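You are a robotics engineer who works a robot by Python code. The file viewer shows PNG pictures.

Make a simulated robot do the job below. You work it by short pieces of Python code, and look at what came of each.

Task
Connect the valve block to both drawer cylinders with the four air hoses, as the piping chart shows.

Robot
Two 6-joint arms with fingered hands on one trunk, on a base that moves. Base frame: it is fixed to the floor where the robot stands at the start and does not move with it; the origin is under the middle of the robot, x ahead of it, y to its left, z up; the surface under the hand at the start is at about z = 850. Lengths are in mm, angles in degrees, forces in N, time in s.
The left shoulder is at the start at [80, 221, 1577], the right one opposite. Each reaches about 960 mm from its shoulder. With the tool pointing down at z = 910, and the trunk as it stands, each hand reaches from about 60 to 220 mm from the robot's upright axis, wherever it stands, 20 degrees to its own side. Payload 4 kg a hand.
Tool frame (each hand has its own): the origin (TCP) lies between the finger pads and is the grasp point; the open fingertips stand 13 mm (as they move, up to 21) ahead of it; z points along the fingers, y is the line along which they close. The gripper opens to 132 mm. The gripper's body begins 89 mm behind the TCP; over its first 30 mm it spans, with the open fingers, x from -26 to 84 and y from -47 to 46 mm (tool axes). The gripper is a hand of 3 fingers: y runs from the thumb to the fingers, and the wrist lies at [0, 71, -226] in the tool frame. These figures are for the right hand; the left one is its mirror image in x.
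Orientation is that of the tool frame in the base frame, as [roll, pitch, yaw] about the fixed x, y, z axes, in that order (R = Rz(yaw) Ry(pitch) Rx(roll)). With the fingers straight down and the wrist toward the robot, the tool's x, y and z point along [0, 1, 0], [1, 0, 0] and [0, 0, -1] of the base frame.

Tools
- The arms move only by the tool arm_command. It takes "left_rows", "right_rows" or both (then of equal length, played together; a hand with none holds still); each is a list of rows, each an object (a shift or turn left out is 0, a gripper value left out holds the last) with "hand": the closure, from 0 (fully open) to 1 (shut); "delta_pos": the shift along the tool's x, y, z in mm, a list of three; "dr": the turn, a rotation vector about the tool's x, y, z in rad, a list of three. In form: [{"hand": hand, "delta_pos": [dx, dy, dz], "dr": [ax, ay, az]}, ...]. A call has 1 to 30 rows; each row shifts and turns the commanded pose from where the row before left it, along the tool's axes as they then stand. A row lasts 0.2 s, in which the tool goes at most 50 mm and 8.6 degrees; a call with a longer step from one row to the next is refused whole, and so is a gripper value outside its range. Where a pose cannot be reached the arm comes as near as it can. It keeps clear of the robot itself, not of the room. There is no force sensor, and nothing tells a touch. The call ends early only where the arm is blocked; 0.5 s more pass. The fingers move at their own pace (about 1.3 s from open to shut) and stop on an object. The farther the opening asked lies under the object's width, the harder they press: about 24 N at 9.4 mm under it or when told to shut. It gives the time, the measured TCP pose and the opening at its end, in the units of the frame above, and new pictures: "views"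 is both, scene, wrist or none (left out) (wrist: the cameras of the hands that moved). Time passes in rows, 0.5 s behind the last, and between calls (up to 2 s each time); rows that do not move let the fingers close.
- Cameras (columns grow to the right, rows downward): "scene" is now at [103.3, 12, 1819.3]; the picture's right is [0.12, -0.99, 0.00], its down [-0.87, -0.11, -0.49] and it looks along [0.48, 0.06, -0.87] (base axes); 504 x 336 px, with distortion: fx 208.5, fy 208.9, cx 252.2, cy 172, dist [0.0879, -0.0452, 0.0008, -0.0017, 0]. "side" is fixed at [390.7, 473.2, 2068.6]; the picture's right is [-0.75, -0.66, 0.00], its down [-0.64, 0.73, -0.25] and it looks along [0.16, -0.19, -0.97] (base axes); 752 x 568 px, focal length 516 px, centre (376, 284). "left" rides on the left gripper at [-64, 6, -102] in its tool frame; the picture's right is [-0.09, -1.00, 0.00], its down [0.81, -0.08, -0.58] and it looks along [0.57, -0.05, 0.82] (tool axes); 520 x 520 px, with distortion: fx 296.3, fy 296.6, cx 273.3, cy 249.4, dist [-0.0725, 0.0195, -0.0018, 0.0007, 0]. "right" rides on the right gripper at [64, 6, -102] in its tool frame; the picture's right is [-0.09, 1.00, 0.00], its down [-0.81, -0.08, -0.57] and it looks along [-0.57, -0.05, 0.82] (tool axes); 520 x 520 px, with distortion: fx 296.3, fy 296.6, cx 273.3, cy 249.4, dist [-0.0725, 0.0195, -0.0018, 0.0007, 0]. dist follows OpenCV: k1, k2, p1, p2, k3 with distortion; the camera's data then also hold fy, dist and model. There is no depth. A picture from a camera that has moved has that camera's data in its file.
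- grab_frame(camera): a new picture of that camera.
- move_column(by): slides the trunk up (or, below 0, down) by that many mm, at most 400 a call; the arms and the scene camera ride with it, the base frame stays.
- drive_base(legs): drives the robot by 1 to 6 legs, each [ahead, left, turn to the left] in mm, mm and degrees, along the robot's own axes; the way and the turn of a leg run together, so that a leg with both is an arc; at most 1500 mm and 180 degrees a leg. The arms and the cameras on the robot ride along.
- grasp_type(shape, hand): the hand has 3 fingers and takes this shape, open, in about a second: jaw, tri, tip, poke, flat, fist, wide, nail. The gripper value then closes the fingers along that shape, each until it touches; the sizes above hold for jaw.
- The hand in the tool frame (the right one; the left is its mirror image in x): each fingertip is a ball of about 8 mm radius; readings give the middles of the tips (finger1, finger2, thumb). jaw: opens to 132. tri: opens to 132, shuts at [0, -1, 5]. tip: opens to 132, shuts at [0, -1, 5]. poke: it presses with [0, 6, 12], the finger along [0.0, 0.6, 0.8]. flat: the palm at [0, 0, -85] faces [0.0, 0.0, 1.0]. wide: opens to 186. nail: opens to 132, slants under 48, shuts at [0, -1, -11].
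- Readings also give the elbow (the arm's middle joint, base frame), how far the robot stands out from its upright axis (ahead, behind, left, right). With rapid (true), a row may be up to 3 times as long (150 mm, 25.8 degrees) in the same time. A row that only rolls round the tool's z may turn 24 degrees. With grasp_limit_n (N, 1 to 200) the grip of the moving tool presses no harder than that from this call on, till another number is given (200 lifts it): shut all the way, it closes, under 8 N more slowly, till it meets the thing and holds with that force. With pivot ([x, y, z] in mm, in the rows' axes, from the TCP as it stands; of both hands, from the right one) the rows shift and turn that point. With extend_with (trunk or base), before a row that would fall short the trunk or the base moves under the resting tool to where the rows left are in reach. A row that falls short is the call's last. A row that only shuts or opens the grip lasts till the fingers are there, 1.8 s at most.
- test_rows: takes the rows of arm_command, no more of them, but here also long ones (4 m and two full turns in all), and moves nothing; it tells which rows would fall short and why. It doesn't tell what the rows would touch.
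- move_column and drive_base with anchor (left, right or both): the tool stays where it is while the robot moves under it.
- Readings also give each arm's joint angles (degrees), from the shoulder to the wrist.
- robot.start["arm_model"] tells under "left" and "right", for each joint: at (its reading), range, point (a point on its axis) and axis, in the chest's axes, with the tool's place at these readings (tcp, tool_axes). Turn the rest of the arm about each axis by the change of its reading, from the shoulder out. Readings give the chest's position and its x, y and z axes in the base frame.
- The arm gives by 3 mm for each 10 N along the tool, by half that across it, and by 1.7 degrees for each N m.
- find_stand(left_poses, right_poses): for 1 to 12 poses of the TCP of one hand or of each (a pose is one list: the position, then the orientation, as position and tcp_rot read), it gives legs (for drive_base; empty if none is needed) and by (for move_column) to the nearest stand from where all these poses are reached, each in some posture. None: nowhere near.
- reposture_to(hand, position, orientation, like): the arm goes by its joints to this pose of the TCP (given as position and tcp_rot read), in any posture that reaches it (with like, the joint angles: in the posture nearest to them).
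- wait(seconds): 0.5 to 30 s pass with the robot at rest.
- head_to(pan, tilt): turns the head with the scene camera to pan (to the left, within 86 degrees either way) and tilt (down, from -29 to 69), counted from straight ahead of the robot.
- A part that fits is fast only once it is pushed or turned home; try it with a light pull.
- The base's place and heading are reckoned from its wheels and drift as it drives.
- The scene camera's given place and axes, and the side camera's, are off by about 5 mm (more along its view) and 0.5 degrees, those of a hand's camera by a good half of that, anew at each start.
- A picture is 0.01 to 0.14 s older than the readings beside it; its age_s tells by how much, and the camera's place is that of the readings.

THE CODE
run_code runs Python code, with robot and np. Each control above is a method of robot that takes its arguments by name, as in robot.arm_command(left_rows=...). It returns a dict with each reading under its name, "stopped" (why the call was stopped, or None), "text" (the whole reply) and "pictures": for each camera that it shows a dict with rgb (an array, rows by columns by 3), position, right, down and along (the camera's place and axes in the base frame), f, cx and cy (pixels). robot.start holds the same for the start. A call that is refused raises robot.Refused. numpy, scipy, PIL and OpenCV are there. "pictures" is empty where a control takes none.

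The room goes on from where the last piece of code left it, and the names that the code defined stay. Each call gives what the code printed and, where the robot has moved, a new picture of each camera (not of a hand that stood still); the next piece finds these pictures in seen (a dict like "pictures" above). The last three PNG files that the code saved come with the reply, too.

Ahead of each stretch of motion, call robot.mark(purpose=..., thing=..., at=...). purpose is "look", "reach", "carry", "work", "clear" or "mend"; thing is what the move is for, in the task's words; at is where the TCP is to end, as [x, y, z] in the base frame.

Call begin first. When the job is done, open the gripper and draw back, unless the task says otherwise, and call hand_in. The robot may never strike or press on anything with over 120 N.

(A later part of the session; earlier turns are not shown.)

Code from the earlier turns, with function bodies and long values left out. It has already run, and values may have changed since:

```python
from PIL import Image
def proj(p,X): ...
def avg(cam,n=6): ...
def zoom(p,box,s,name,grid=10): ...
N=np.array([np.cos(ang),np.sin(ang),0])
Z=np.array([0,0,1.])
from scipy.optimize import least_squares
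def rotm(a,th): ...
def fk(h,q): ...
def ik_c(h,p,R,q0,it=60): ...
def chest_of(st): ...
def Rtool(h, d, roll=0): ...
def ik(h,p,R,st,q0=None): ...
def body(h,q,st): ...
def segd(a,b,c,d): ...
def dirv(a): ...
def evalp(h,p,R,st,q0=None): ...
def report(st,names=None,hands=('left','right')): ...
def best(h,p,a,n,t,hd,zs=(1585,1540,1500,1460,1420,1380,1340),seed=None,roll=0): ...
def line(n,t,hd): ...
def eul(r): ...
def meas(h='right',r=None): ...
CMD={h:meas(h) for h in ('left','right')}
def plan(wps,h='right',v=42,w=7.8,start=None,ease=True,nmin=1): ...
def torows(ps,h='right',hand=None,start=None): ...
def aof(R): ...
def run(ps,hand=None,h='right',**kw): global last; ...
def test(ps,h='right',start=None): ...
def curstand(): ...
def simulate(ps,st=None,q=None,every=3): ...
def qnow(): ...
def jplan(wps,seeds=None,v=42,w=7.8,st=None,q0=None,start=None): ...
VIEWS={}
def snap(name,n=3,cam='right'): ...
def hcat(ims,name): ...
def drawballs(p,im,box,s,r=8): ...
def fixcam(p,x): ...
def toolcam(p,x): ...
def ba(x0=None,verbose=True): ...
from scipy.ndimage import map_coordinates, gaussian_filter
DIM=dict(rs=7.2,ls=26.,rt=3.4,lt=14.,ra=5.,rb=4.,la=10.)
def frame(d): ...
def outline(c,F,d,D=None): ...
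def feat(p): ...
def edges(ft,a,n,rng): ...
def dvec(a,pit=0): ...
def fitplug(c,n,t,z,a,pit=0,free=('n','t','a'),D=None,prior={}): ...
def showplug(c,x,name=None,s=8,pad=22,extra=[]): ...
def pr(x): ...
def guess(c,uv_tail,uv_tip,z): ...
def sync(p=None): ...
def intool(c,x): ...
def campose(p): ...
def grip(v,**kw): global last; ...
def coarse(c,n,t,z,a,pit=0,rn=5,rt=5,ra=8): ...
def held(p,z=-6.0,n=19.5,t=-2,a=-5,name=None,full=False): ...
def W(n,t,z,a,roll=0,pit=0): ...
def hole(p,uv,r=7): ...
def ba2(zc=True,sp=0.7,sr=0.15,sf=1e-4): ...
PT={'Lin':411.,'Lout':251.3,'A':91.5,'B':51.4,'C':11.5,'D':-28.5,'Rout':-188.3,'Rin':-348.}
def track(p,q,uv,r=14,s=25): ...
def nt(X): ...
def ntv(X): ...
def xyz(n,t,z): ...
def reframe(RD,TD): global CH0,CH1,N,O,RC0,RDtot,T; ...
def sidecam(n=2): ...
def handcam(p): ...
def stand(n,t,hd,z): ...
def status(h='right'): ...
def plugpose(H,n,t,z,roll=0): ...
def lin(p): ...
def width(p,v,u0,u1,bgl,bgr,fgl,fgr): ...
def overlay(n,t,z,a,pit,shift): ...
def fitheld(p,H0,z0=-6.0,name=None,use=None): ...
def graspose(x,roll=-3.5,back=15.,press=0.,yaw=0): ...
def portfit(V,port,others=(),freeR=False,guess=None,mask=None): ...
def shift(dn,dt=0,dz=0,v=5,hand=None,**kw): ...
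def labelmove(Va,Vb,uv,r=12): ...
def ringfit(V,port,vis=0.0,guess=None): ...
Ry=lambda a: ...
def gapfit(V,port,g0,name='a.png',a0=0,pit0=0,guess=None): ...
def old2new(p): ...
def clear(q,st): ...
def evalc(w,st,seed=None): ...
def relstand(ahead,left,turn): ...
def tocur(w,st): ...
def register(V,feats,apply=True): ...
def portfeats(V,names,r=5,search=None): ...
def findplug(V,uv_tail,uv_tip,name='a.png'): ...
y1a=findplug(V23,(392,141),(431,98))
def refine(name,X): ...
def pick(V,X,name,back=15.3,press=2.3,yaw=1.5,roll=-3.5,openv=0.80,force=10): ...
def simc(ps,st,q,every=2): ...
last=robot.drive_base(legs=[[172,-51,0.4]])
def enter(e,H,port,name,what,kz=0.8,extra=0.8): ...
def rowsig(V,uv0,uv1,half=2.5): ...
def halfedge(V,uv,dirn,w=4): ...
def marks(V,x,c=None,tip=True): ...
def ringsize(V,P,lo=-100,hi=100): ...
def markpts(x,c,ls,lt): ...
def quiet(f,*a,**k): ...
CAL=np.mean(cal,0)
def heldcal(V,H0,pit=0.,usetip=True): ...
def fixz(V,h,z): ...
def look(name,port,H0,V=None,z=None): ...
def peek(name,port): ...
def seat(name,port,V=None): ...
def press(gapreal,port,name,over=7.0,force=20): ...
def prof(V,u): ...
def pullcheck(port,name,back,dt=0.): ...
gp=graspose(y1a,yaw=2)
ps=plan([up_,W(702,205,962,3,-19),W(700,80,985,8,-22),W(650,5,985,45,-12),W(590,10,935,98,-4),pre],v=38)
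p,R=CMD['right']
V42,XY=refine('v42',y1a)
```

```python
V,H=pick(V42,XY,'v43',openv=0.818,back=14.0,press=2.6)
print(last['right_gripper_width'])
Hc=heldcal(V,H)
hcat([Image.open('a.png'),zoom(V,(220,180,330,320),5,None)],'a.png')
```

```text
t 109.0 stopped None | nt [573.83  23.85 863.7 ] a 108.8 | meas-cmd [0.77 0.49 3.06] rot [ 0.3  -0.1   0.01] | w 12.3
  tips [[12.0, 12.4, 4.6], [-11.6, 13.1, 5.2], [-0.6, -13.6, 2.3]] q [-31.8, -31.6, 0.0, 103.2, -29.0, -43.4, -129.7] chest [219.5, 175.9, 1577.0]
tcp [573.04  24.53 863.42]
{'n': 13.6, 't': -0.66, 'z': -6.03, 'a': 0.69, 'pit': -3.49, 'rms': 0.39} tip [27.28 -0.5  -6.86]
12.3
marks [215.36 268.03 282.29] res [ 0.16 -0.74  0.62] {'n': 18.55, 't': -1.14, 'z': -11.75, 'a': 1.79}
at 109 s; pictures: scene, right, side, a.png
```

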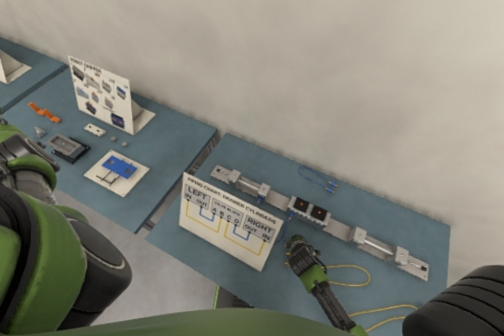

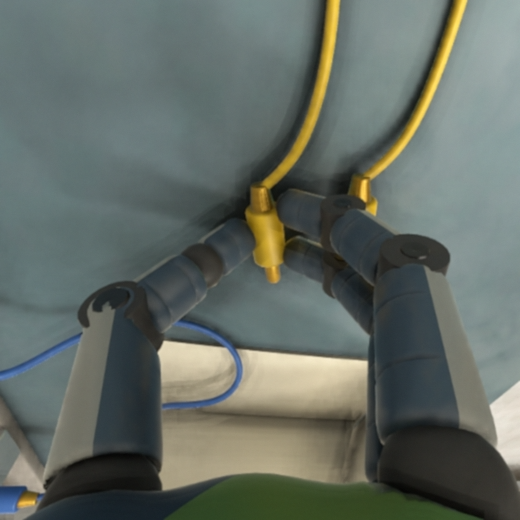

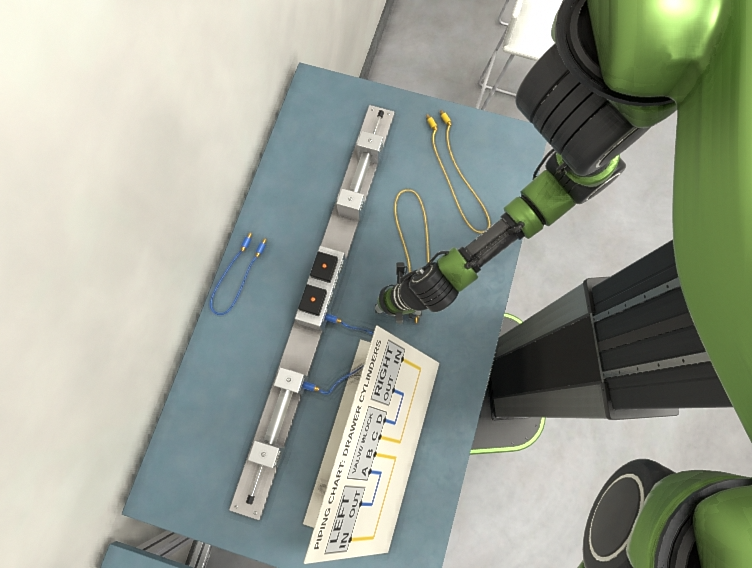

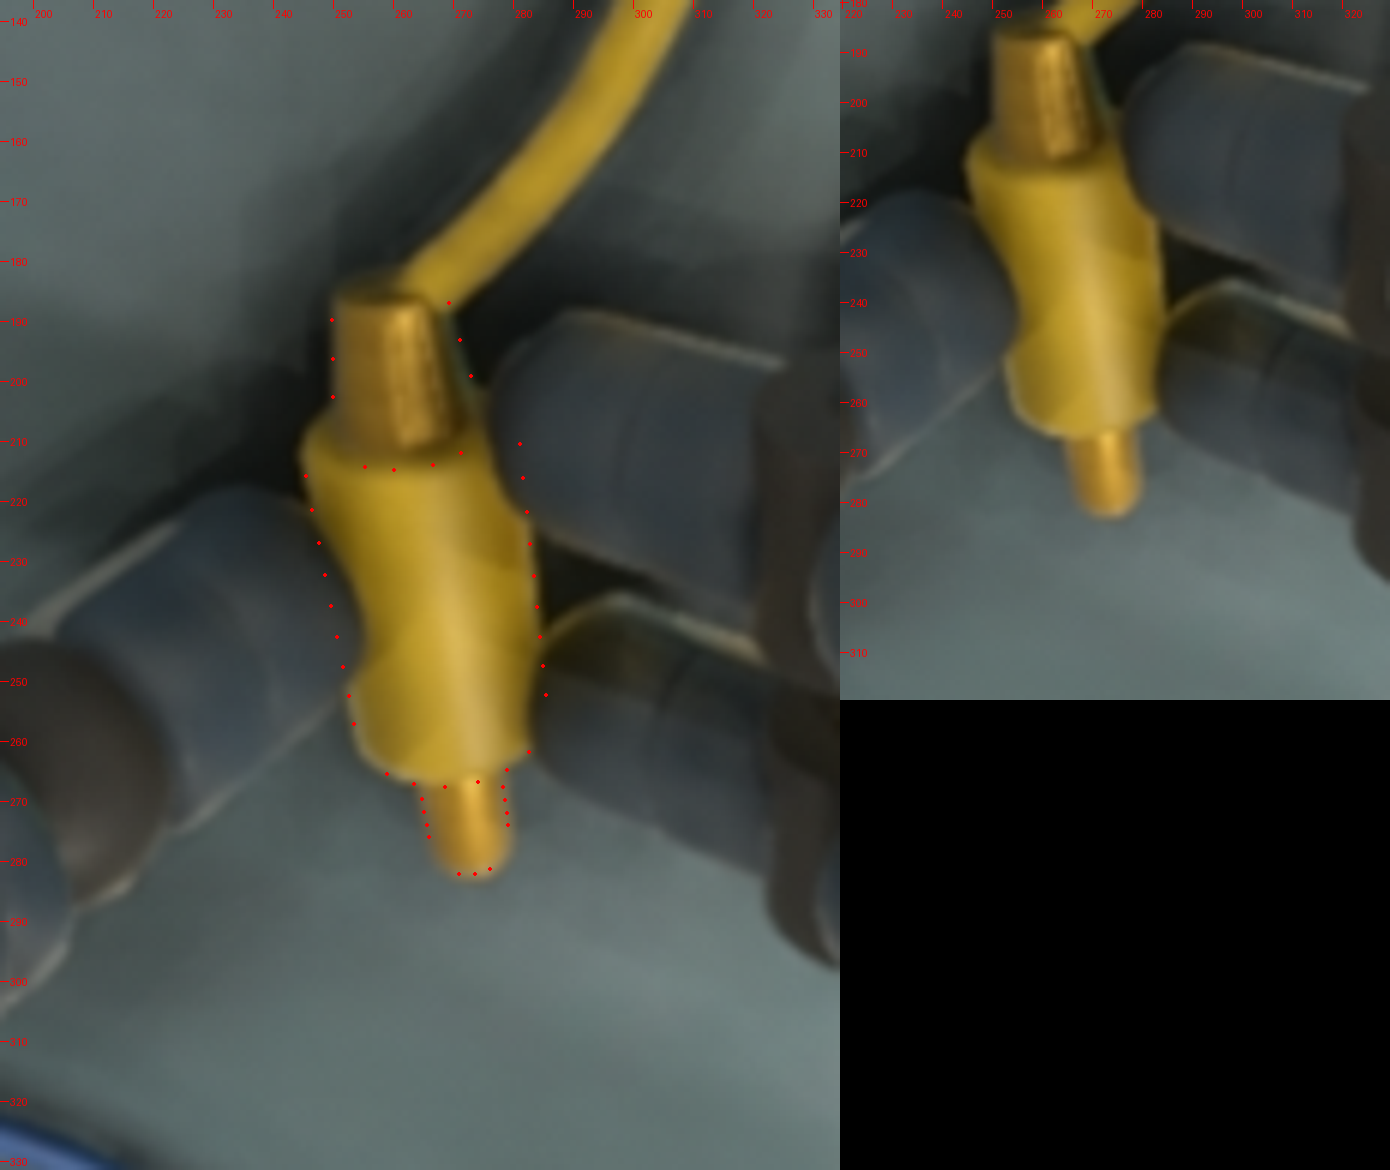

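```python
print(CAL,DIM)
for k,v in VIEWS.items():
    try: print(k,nt(campose(v)[0]).round(1),'a %.0f'%aof(campose(v)[1]), 'w %.1f'%(v['tips'][:2,1].mean()-v['tips'][2,1]))
    except Exception as e: print(k,e)
```

```text
[15.82 26.5  13.68] {'rs': 7.4, 'ls': 26.2, 'rt': 3.25, 'lt': 13.7, 'ra': 5.0, 'rb': 3.7, 'la': 10.0}
start [ 580.1 -361.2 1105.8] a -115 w 149.0
v1 [ 491.7 -218.2 1036.4] a 7 w 149.0
v2 [ 424.9 -145.6  923.8] a 77 w 44.0
v3 [ 424.1 -143.4  873.4] a 81 w 41.7
v4 [ 425.8 -142.9  868. ] a 81 w 41.7
v5 [ 427.2 -143.1  870.6] a 81 w 17.1
v6 [ 426.8 -144.   863.6] a 81 w 39.8
v7 [ 430.4 -139.3  863.5] a 81 w 28.1
v8 [ 478.7 -222.5 1302.7] a 21 w 22.3
v8b [ 478.6 -222.6 1302.6] a 21 w 22.3
v9 [ 603.1  -89.2 1043.2] a 10 w 22.3
v10 [ 603.6  -78.  1043.8] a 12 w 21.9
v11 [682.   90.6 907. ] a 6 w 13.2
v12 [686.9  87.2 869.1] a 2 w 40.6
v13 [687.1  46.6 863.2] a 3 w 30.8
v14 [687.1  46.1 862. ] a 3 w 27.2
v15 [686.8  90.4 901.9] a 2 w 26.2
v16 [699.9  91.3 903.4] a 2 w 26.2
v17 [710.3  90.3 903.1] a 2 w 26.2
v18 [704.8  91.8 903.7] a 5 w 33.6
v19 [707.8  90.6 902.9] a 5 w 24.1
v20 [711.3  90.2 903.1] a 5 w 23.6
v21 [710.2  91.6 903.1] a 5 w 24.5
v22 [664.6 -68.3 984.1] a -24 w 43.5
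v23 [ 501.9 -130.9  984. ] a -25 w 43.5
v24 [ 459.6 -163.8  883.2] a -152 w 43.5
v25 [ 458.3 -163.5  864.7] a -151 w 28.4
v26 [688.6 -37.  988.9] a -4 w 25.9
v27 [696.9 255.1 906.4] a -1 w 25.9
v28 [711.2 255.3 904.9] a -1 w 12.8
v29 [700.4 268.4 887.8] a -5 w 43.3
v30 [703.9 268.9 865.1] a -2 w 25.2
v31 [692.5 250.3 905.7] a 6 w 25.6
v32 [698.9 254.4 907.5] a 6 w 25.6
v33 [699.  252.6 909.1] a 6 w 25.6
v34 [701.1 252.3 908.4] a 6 w 25.6
v35 [703.3 252.8 907.6] a 6 w 25.6
v36 [705.5 252.8 908.3] a 6 w 25.9
v37 [701.5 252.7 902.7] a 6 w 37.4
v38 [708.5 252.  904.3] a 6 w 24.5
v39 [711.8 252.6 904.7] a 6 w 23.8
v40 [714.4 252.3 905.7] a 6 w 23.8
v41 [711.  251.9 905.4] a 6 w 24.4
v42 [576.5  21.  880.3] a 107 w 41.6
v43 [573.   24.5 863.4] a 109 w 26.4
at 109 s; pictures: none, as the robot has not moved
```

```python
ims=[zoom(VIEWS[k],(235,160,305,300),5,None) for k in ('v14','v15','v30','v31','v43')]
hcat(ims,'a.png')
def brass(V,h):
    c=handcam(V); d=dvec(h['a'],0); F=xyz(h['n'],h['t'],h['z']); u=np.cross(np.cross(d,F-c['position']),d); u/=-np.linalg.norm(u)*np.sign(u@(F-c['position']))
    pts=proj(c,np.array([F-36.3*d+3.7*u,F+13.68*d+2.55*u,F-26.5*d+5*u,F+7*u])); dd=pts[1]-pts[0]
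    return pts,np.array([halfedge(V,p,dd,3) for p in pts])
for k,h0 in (('v14',dict(n=15.8,t=-.8,z=-6,a=0,pit=0)),('v15',dict(n=15.8,t=-.8,z=-6,a=0,pit=0)),('v30',dict(n=15.8,t=-.8,z=-9.5,a=-4,pit=0)),('v31',dict(n=15.8,t=-.8,z=-9.5,a=-5,pit=0)),('v43',dict(n=15,t=-.8,z=-7.7,a=1,pit=0))):
    Vk=VIEWS[k]; h=quiet(heldcal,Vk,h0); p,m=brass(Vk,h)
    print(k,{q:round(float(h[q]),2) for q in 'ntza'},'model',p[:,1].round(2),'meas',m[:,1].round(2),'tail-tip %.2f'%(m[1,1]-m[0,1]))
```

```text
v14 {'n': 16.84, 't': -0.37, 'z': -6.81, 'a': -2.09} model [193.59 287.1  217.3  271.22] meas [191.55 287.43 217.82 270.85] tail-tip 95.88
v15 {'n': 15.98, 't': -0.98, 'z': -6.38, 'a': -2.07} model [192.14 286.47 216.06 270.43] meas [191.22 286.69 215.59 270.47] tail-tip 95.46
v30 {'n': 13.93, 't': -1.42, 'z': -4.01, 'a': -5.67} model [189.72 286.77 214.42 270.37] meas [190.79 287.72 214.38 269.14] tail-tip 96.94
v31 {'n': 17.27, 't': -2.23, 'z': -9.38, 'a': -6.09} model [192.17 284.56 215.5  268.73] meas [190.5  283.73 215.3  268.75] tail-tip 93.23
v43 {'n': 18.54, 't': -1.17, 'z': -11.74, 'a': 1.78} model [192.94 282.93 215.52 267.29] meas [192.99 282.49 215.35 267.08] tail-tip 89.51
at 109 s; pictures: a.png
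```

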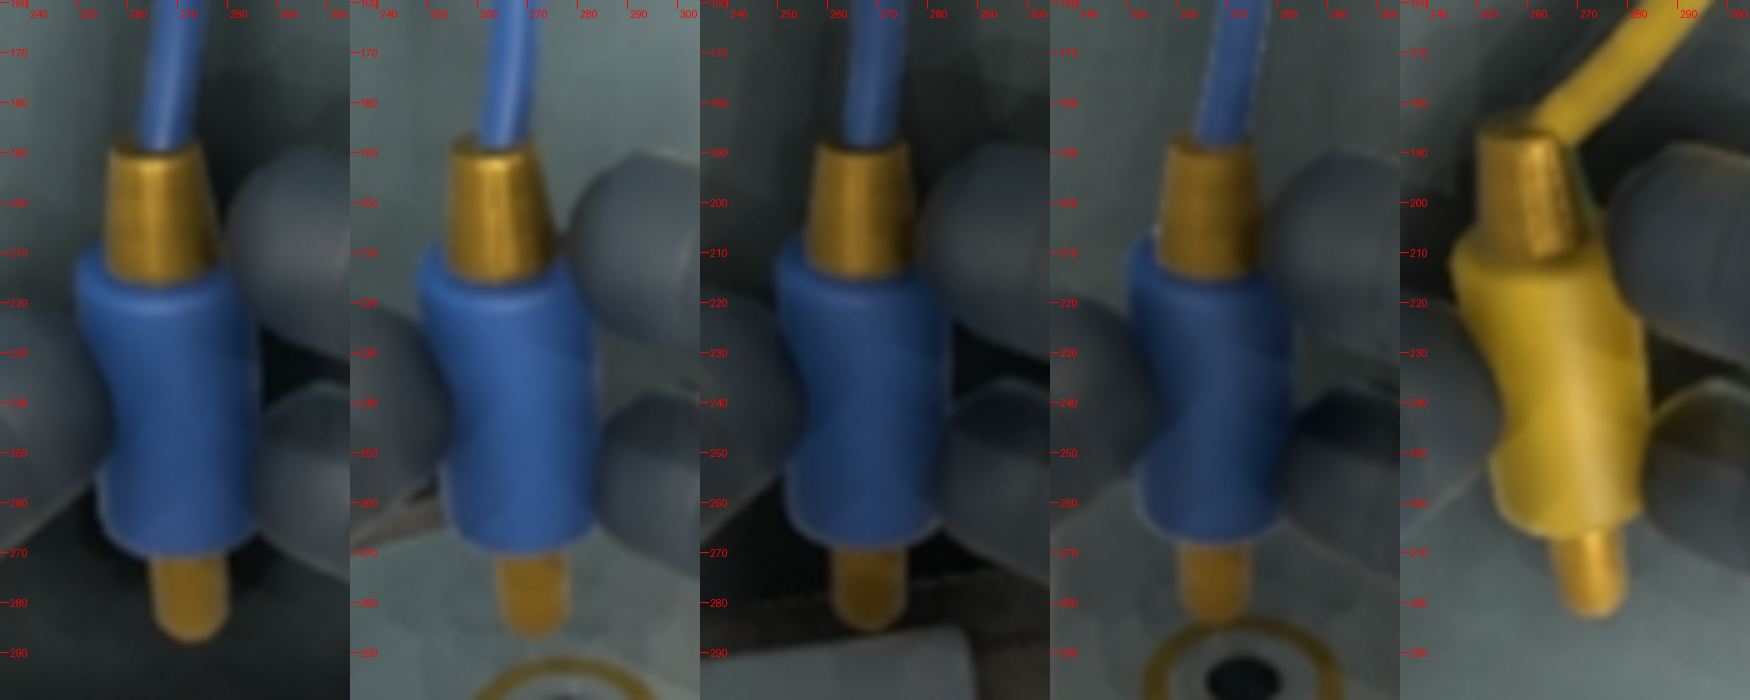

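```python
def gradedge(V,uv,dirn,w=5,sign=+1,wid=2.5,ch=None):
    dirn=np.array(dirn,float)/np.linalg.norm(dirn); nn=np.array([-dirn[1],dirn[0]]); s=np.arange(-w,w+.01,.1)
    g=V['rgb'].astype(float)[...,0] if ch is None else ch
    pr_=np.mean([map_coordinates(g,[(uv[1]+s*dirn[1]+o*nn[1]),(uv[0]+s*dirn[0]+o*nn[0])],order=3) for o in np.linspace(-wid,wid,7)],0)
    d=sign*np.gradient(pr_); i=d.argmax(); lo=i
    while lo>0 and d[lo]>.4*d[i]: lo-=1
    hi=i
    while hi<len(d)-1 and d[hi]>.4*d[i]: hi+=1
    ww=np.clip(d[lo:hi+1]-.4*d[i],0,None); return uv+dirn*(s[lo:hi+1]*ww).sum()/ww.sum()
def bpts(h,c):
    d=dvec(h['a'],h.get('pit',0)); F=xyz(h['n'],h['t'],h['z']); u=np.cross(np.cross(d,F-c['position']),d); u/=-np.linalg.norm(u)*np.sign(u@(F-c['position']))
    return proj(c,np.array([F-LT[0]*d+3.7*u,F+13.68*d+2.55*u]))
LT=[37.0]
def bmarks(V,h):
    c=handcam(V); p=bpts(h,c); dd=p[1]-p[0]; rgb=V['rgb'].astype(float)
    return np.array([gradedge(V,p[0],dd,6,+1),gradedge(V,p[1],dd,4,-1,1.2,ch=rgb[...,0]-rgb[...,2])])
for k,h0 in (('v14',dict(n=15.8,t=-.8,z=-6.2,a=-2)),('v15',dict(n=15.8,t=-1,z=-6.2,a=-2)),('v16',dict(n=15.8,t=-1,z=-6.2,a=-2)),('v30',dict(n=17.3,t=-2,z=-9.5,a=-6)),('v31',dict(n=17.3,t=-2.2,z=-9.5,a=-6)),('v32',dict(n=17.3,t=-2.2,z=-9.5,a=-6)),('v43',dict(n=14.5,t=-.8,z=-7.5,a=1))):
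    Vk=VIEWS[k]; c=handcam(Vk); m=bmarks(Vk,h0); p=bpts(h0,c)
    s=least_squares(lambda v:bpts(dict(h0,n=v[0],z=v[1]),c)[:,1]-m[:,1],[h0['n'],h0['z']])
    print(k,'model',p[:,1].round(2),'meas',m.round(2).ravel(),'len %.2f'%(m[1,1]-m[0,1]),'n,z',s.x)
```

```text
v14 model [190.19 286.42] meas [264.29 191.44 272.35 287.3 ] len 95.85 n,z [16.28 -6.09]
v15 model [190.23 286.45] meas [263.76 191.1  271.88 286.46] len 95.35 n,z [16.51 -6.97]
v16 model [190.23 286.45] meas [263.77 191.13 271.89 286.61] len 95.48 n,z [16.43 -6.78]
v30 model [190.43 284.4 ] meas [267.92 190.51 268.06 285.24] len 94.74 n,z [16.82 -8.35]
v31 model [190.47 284.43] meas [267.43 189.95 267.67 285.4 ] len 95.45 n,z [16.25 -7.62]
v32 model [190.47 284.43] meas [267.43 190.19 267.67 284.04] len 93.86 n,z [17.31 -9.8 ]
v43 model [186.03 282.51] meas [259.53 187.74 273.67 282.37] len 94.63 n,z [15.97 -9.26]
at 109 s; pictures: none, as the robot has not moved
```

```python
H=dict(H,n=15.4,z=-8.5,pit=0); hh=quiet(fitheld,V,H,z0=-8.5); H['t'],H['a']=hh['t'],hh['a']; print(H, hh['n'],hh['pit'])
p0,R0=campose(V); CMD['right']=(p0+[0,0,-3],CMD['right'][1])
goal=plugpose(H,708,PT['B'],900,-20); print(nt(goal[0]),aof(goal[1]))
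wps=[W(576,24,885,104,-6),W(620,30,915,55,-16),(goal[0]-14*N+4*Z,goal[1]),goal]
ps=plan(wps,v=35,w=7.8); print(len(ps)); simc(ps,curstand(),qnow()); test(ps)
```

```text
{'n': 15.4, 't': np.float64(-0.9289505001100674), 'a': np.float64(1.3506950399580886), 'pit': 0, 'rs': 7.4, 'ls': 26.2, 'rt': 3.25, 'lt': 13.7, 'ra': 5.0, 'rb': 3.7, 'la': 10.0, 'z': -8.5, 'rms': 0.3922516398276751} 15.892828995804688 -1.428953992520141
[692.63  50.71 908.43] -1.2692656639155357
16
0 [575.  24. 878.] [ -30.  -31.  106.  -26.  -49. -132.] err 0.0 clear 46
2 [586.  24. 900.] [ -26.  -29.  110.  -25.  -60. -125.] err 0.0 clear 46
4 [599.  26. 910.] [ -22.  -26.  110.  -25.  -69. -117.] err 0.0 clear 41
6 [614.  29. 915.] [ -18.  -22.  109.  -24.  -77. -108.] err 0.0 clear 35
8 [628.  32. 915.] [-16. -20. 107. -23. -84. -97.] err 0.0 clear 37
10 [639.  38. 915.] [-14. -18. 105. -22. -89. -85.] err 0.0 clear 40
12 [654.  44. 914.] [-13. -16. 103. -20. -95. -72.] err 0.0 clear 46
14 [677.  50. 913.] [-10. -12. 100. -17. -99. -59.] err 0.0 clear 57
15 [693.  51. 908.] [ -9. -10.  98. -17. -98. -60.] err 0.0 clear 66
min clear 35
every row is in reach
right fingertips at the last pose, as now bent (base frame): [[587.0, 345.0, 910.0], [608.0, 356.0, 910.0], [608.0, 327.0, 902.0]]
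at 109 s; pictures: scene, side
```

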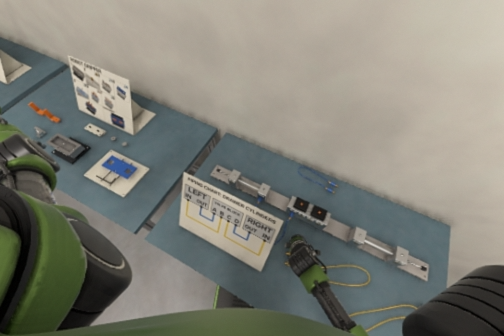

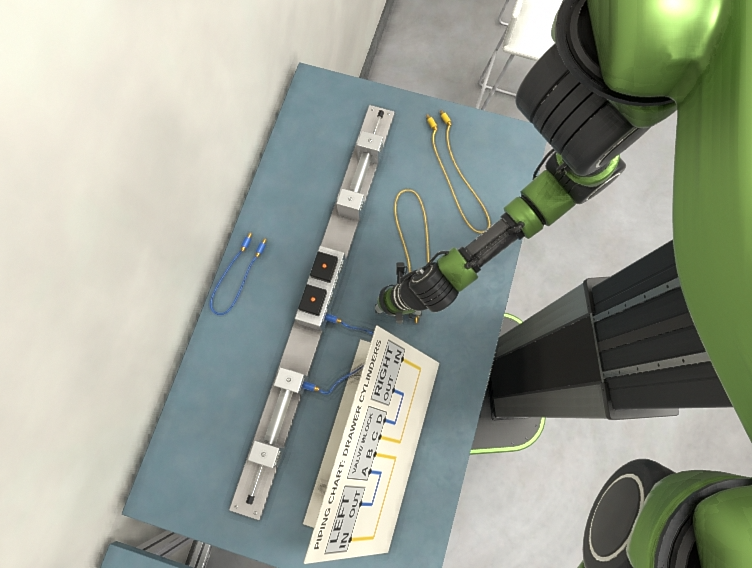

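```python
robot.mark(purpose='carry',thing='yellow air hose, first plug, to valve block port B',at=[float(v) for v in goal[0]])
run(ps)
V=snap('v44',4); c=handcam(V); m=bmarks(V,H); s=least_squares(lambda v:bpts(dict(H,n=v[0],z=v[1]),c)[:,1]-m[:,1],[H['n'],H['z']]); print(m,s.x)
V,H2,e=look('v44','B',H,V=V,z=-8.5)
hcat([Image.open('a.png'),zoom(V,(220,160,330,320),6,None)],'a.png')
```

```text
t 112.7 stopped None | nt [692.6   50.35 909.4 ] a -1.1 | meas-cmd [-0.03 -0.36  0.97] rot [-0.1   0.28 -0.06] | w 11.5
  tips [[12.0, 12.4, 4.6], [-11.6, 13.1, 5.2], [-0.6, -13.6, 2.3]] q [-8.7, -11.1, 0.0, 98.3, -16.7, -97.8, -60.0] chest [220.8, 175.7, 1575.5]
[[258.7  186.64]
 [273.63 281.5 ]] [15.55 -9.43]
marks [212.8  265.39 281.71] res [-0.04  0.19 -0.16] {'n': 16.65, 't': -0.97, 'z': -10.61, 'a': 1.69}
tcp [692.02  51.38 910.  ] port [731.86  53.91 898.76] in tool [-39.89  -0.62  11.31] ring px [275.2  291.17] sd 0.028 dir deg [ 0.07 -0.15] tip-hole [-11.    -0.6    2.81]
at 113 s; pictures: scene, right, side, a.png
```

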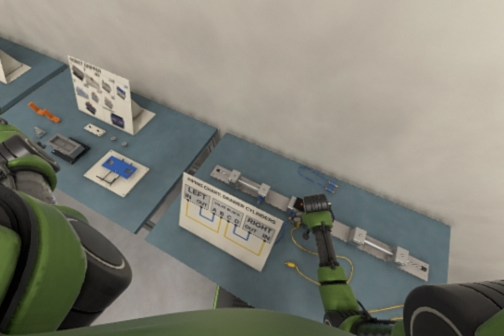

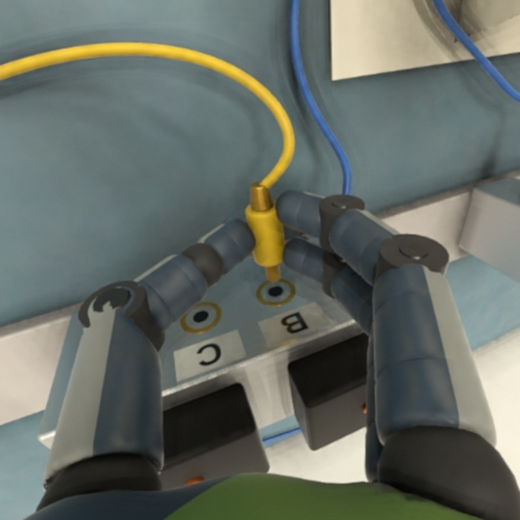

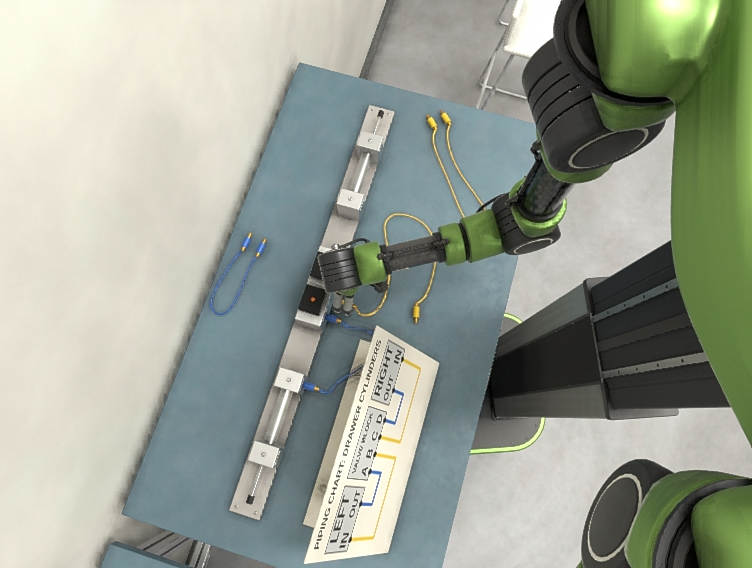

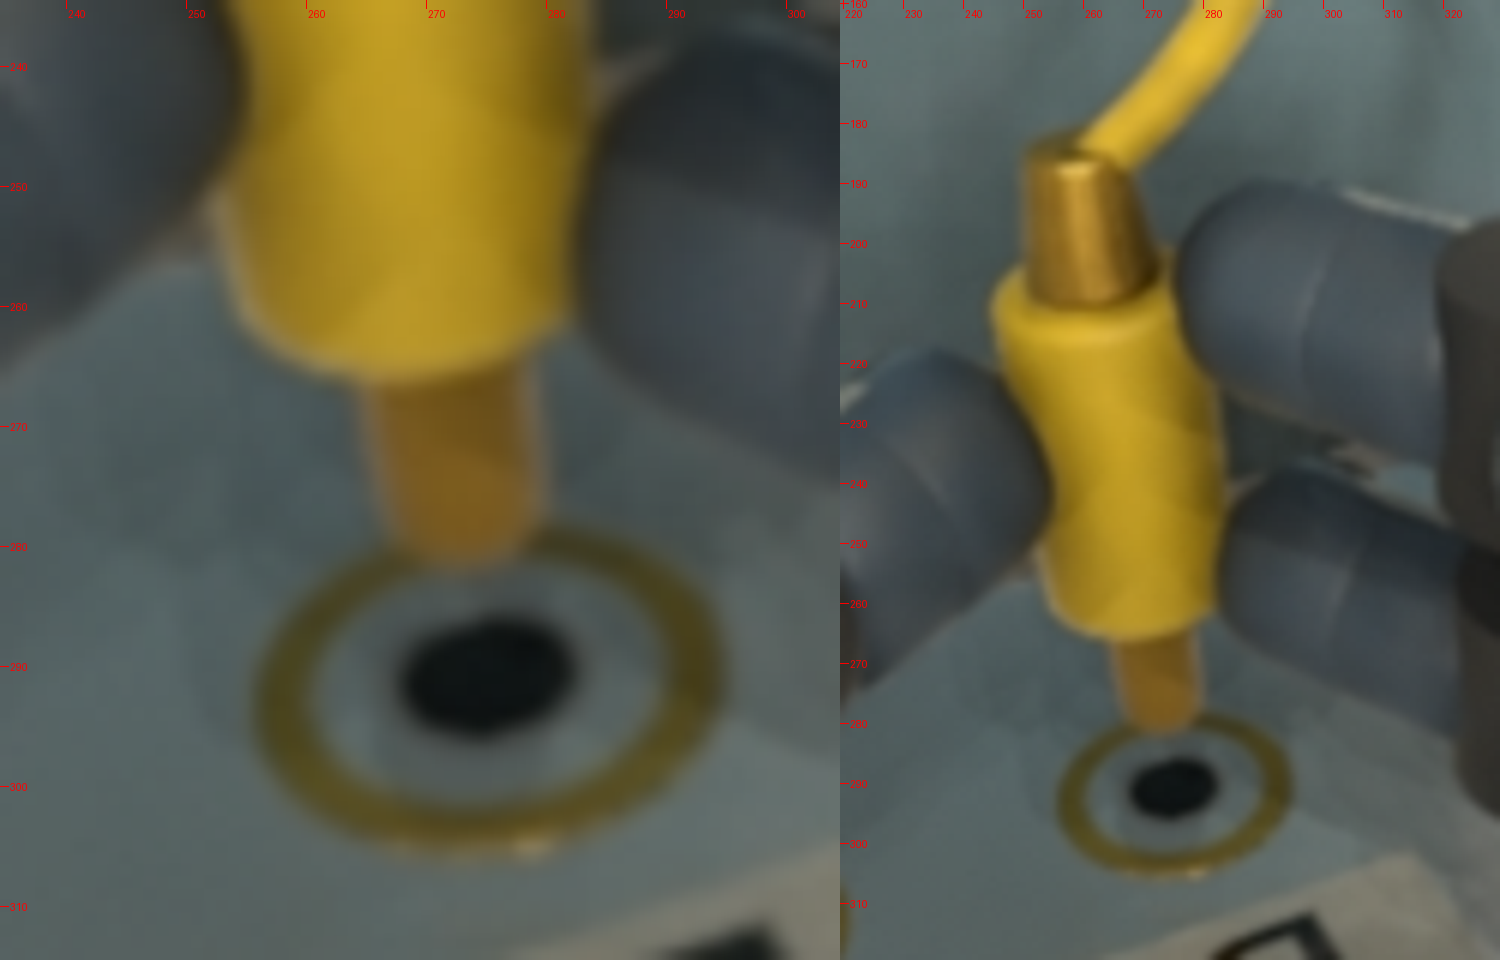

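```python
V,H2,e=look('v44','B',H,V=V,z=-9.2); H=H2; print(H['n'],H['t'],H['a'])
shift(-e[0]-2.8,-e[1],-e[2]+0.2)
V=snap('v45',4); c=handcam(V); m=bmarks(V,H); print(m)
V,H2,e=look('v45','B',H,V=V,z=-9.2)
```

```text
marks [212.8  265.39 281.71] res [-0.04  0.19 -0.16] {'n': 16.65, 't': -0.97, 'z': -10.61, 'a': 1.69}
tcp [692.02  51.38 910.  ] port [731.86  53.91 898.76] in tool [-39.89  -0.62  11.31] ring px [275.2  291.17] sd 0.028 dir deg [ 0.21 -0.1 ] tip-hole [-10.52  -0.39   2.14]
15.686398716772612 -0.8223074567609169 1.425843429766665
t 113.6 stopped None | nt [700.68  50.82 909.  ] a -1.1 | meas-cmd [ 0.34 -0.27  2.51] rot [-0.1   0.28 -0.06] | w 11.5
  tips [[12.0, 12.4, 4.6], [-11.6, 13.1, 5.2], [-0.6, -13.6, 2.3]] q [-8.0, -10.0, 0.0, 97.0, -16.9, -97.4, -60.5] chest [220.5, 175.4, 1575.5]
[[259.01 186.62]
 [274.04 281.66]]
marks [212.84 265.38 281.31] res [-0.    0.01 -0.01] {'n': 16.94, 't': -0.91, 'z': -11.12, 'a': 2.0}
tcp [701.13  50.65 908.69] port [733.56  52.96 898.92] in tool [-32.48  -0.45   9.85] ring px [274.21 282.47] sd 0.039 dir deg [ 0.39 -0.07] tip-hole [-3.14 -0.1   0.67]
at 114 s; pictures: scene, right, side, a.png
```

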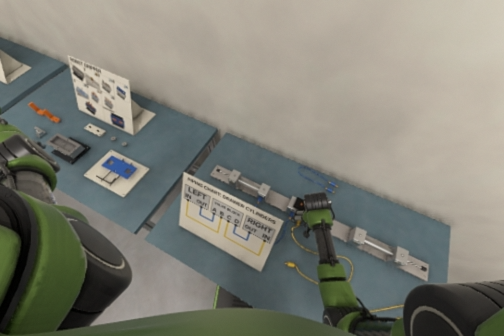

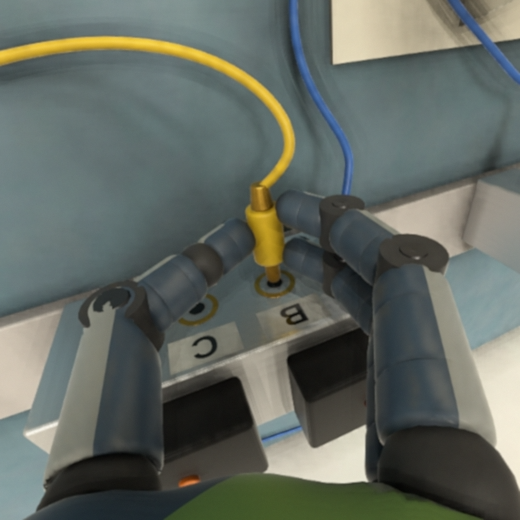

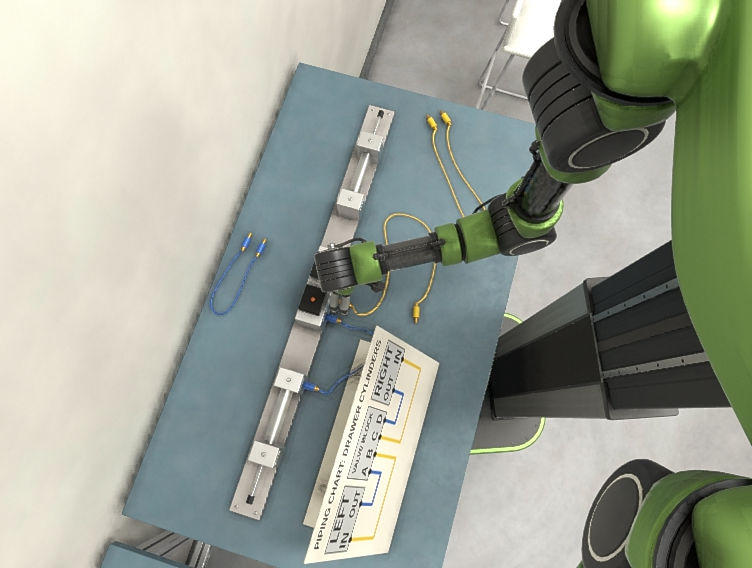

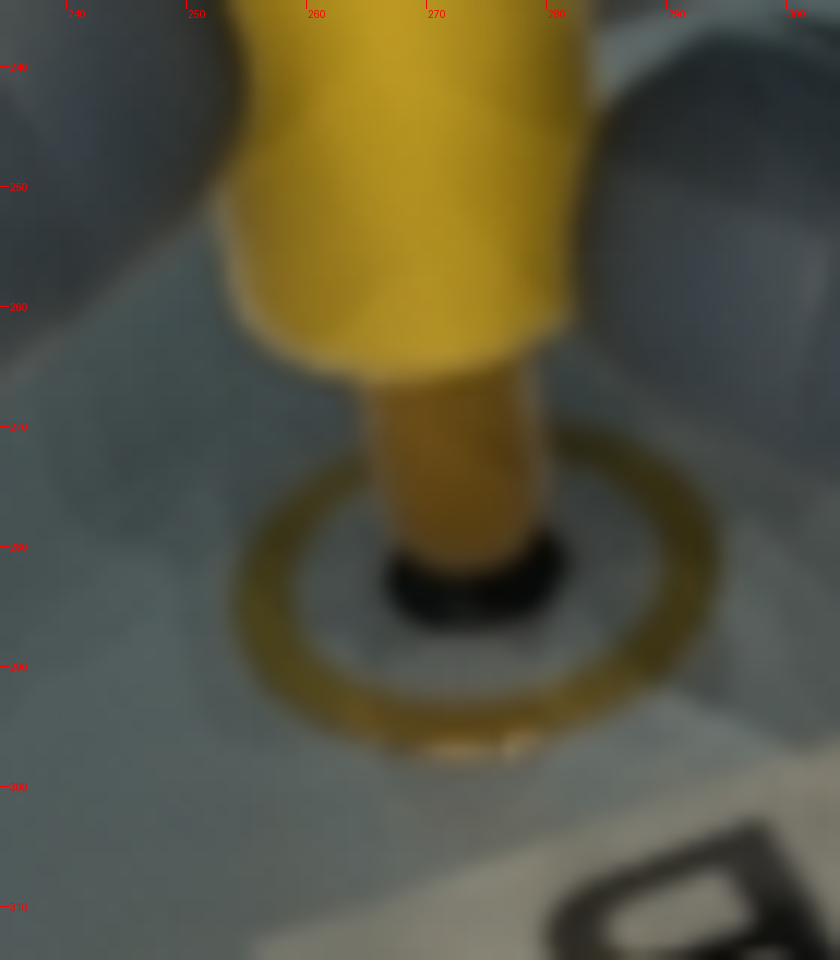

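```python
robot.mark(purpose='work',thing='push the yellow plug into port B',at=[float(v) for v in CMD['right'][0]+17*N])
shift(3.7,0.1,-0.3)
V=peek('v46','B'); print(bmarks(V,H))
```

```text
t 114.1 stopped None | nt [704.54  50.09 908.9 ] a -1.1 | meas-cmd [ 0.5  -1.1   2.71] rot [-0.1   0.18 -0.1 ] | w 11.5
  tips [[12.0, 12.4, 4.6], [-11.6, 13.1, 5.2], [-0.6, -13.6, 2.3]] q [-7.8, -9.5, 0.0, 96.5, -16.9, -97.3, -60.7] chest [220.5, 175.4, 1575.5]
port in tool [-29.24  -0.88   9.8 ] ring px [272.76 277.77] sleeve marks [263.16 212.97 271.47 265.48]
[[259.01 186.61]
 [273.98 281.29]]
at 114 s; pictures: scene, side, a.png
```

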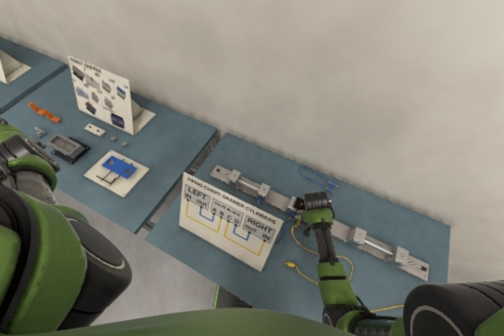

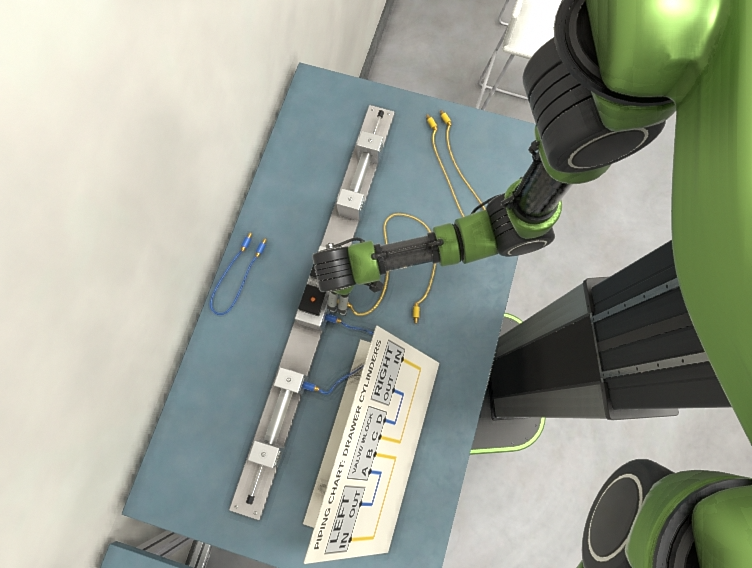

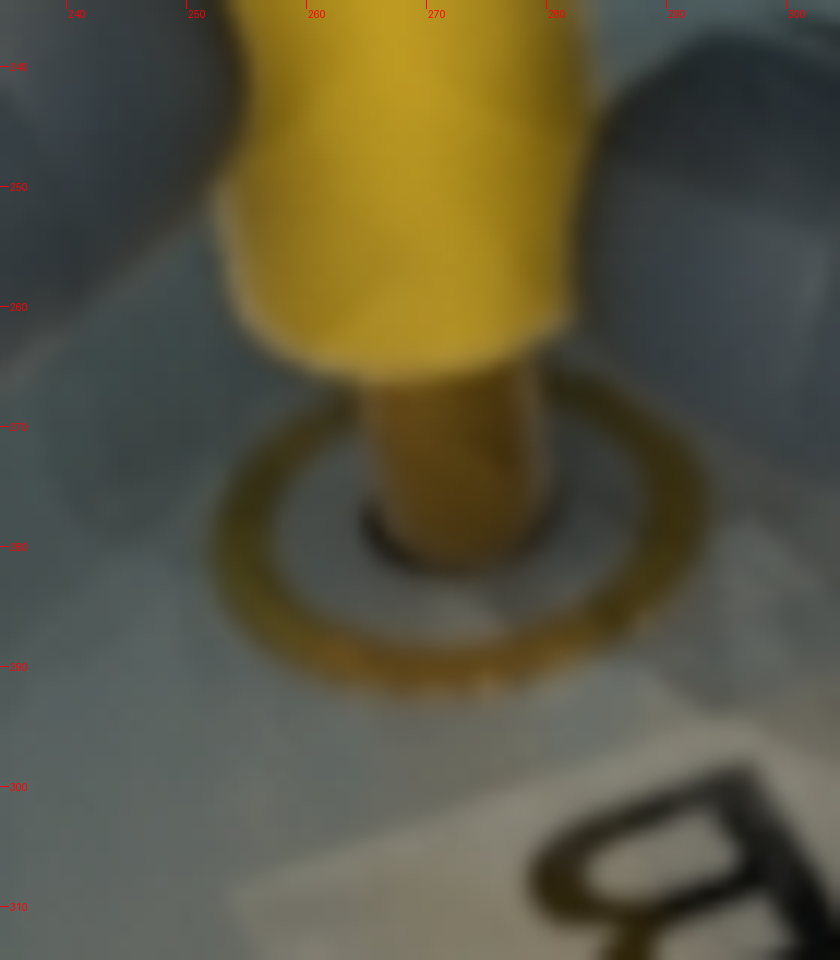

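```python
shift(2.0,0,-0.2)
V=peek('v47','B'); print(bmarks(V,H))
```

```text
t 114.7 stopped None | nt [706.24  50.17 907.4 ] a -1.1 | meas-cmd [ 0.2  -1.02  1.41] rot [-0.1   0.18 -0.1 ] | w 11.5
  tips [[12.0, 12.4, 4.6], [-11.6, 13.1, 5.2], [-0.6, -13.6, 2.3]] q [-7.6, -9.3, 0.0, 96.2, -17.0, -97.2, -60.9] chest [220.4, 175.3, 1575.5]
port in tool [-27.89  -0.25   9.89] ring px [273.75 275.5 ] sleeve marks [263.17 213.01 271.48 265.51]
[[259.01 186.61]
 [273.77 279.94]]
at 115 s; pictures: scene, side, a.png
```

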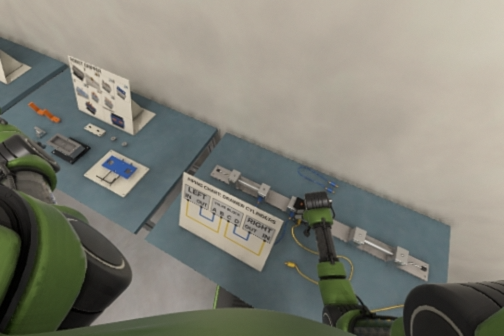

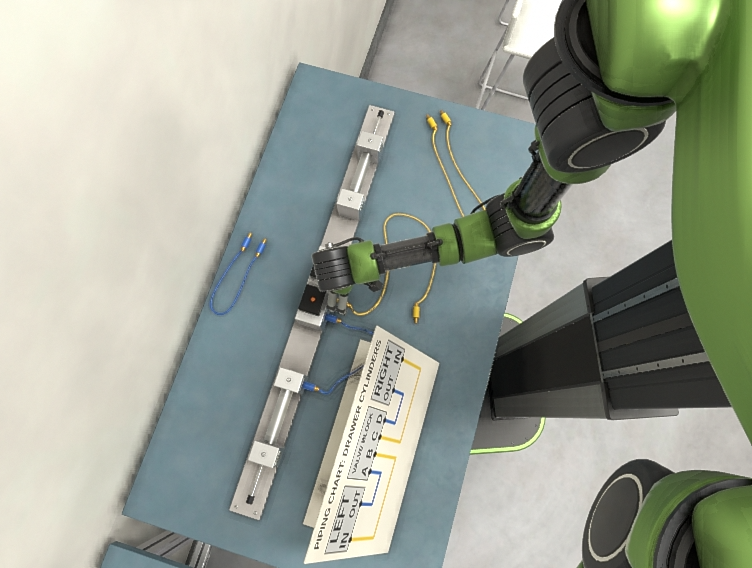

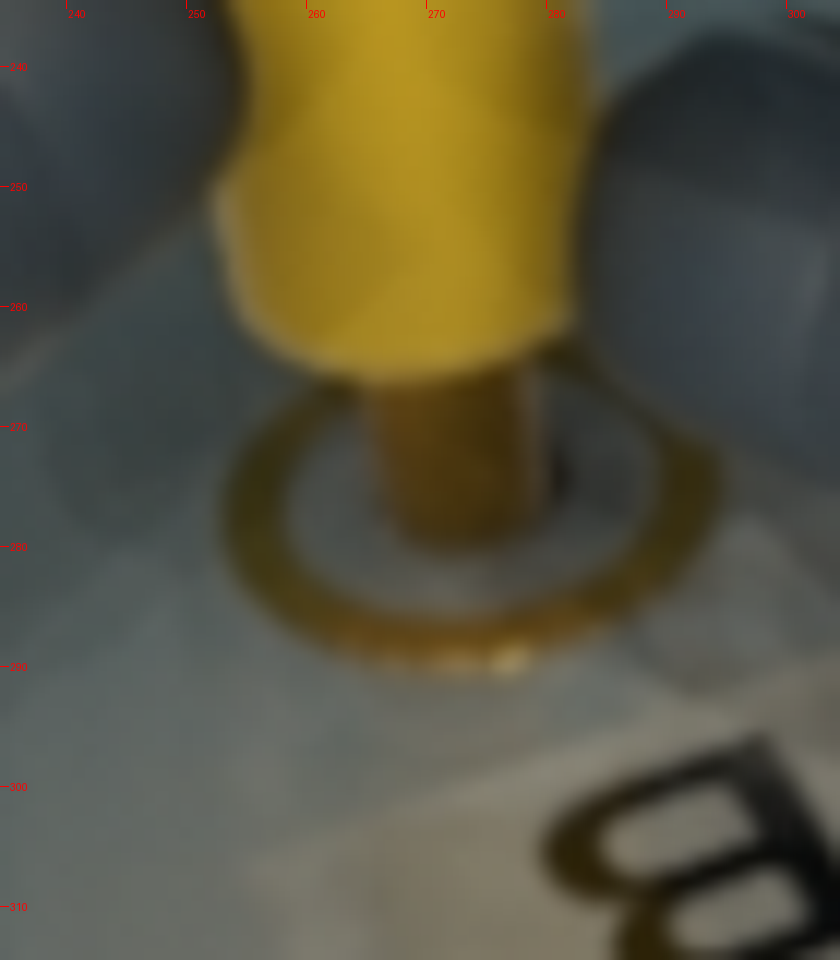

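```python
shift(5.6,0,-0.2,v=3)
V,g,pt=seat('v48','B'); print(marks(V,H,tip=False))
```

```text
t 115.6 stopped None | nt [709.6   50.24 907.2 ] a -1.1 | meas-cmd [-2.05 -0.95  1.41] rot [-0.1   0.28 -0.06] | w 11.4
  tips [[12.0, 12.4, 4.6], [-11.6, 13.1, 5.2], [-0.6, -13.6, 2.3]] q [-7.1, -8.7, 0.0, 95.5, -17.0, -97.0, -61.5] chest [219.3, 174.7, 1576.5]
gap 9.5 yaw 1.6 port in tool [-25.12  -0.06   9.5 ] sd 0.13 ring px [273.59 271.7 ]
[[263.08 212.42]
 [271.37 264.81]]
at 116 s; pictures: scene, side, a.png
```

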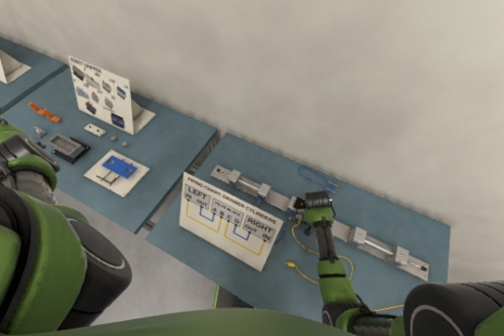

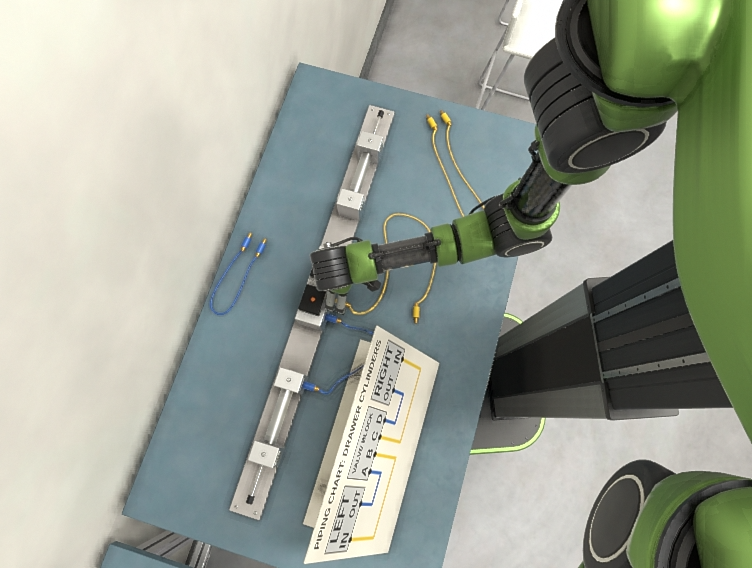

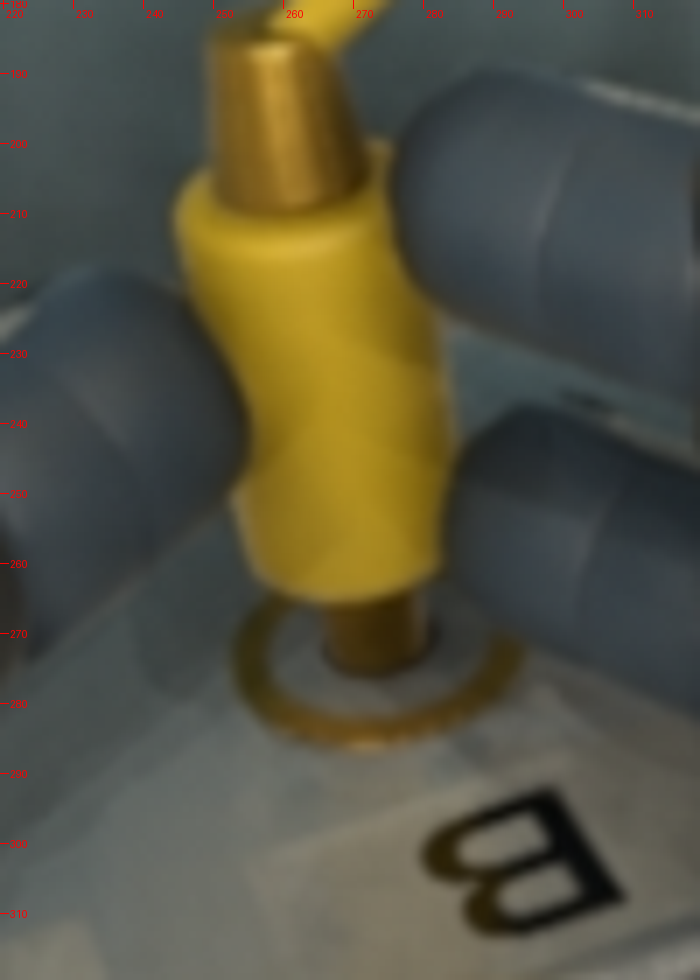

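```python
shift(3.0,0,-0.2,v=3)
V,g,pt=seat('v49','B'); print(marks(V,H,tip=False))
```

```text
t 116.3 stopped None | nt [711.59  49.07 906.4 ] a -1.1 | meas-cmd [-3.06 -2.12  0.81] rot [-0.1   0.28 -0.06] | w 11.6
  tips [[12.0, 12.4, 4.6], [-11.6, 13.1, 5.2], [-0.6, -13.6, 2.3]] q [-6.9, -8.3, 0.0, 95.1, -17.0, -96.9, -61.8] chest [219.3, 174.6, 1576.4]
gap 6.6 yaw 1.8 port in tool [-24.81  -0.42  12.56] sd 0.43 ring px [272.82 267.38]
[[263.09 212.49]
 [271.34 264.65]]
at 116 s; pictures: scene, side, a.png
```

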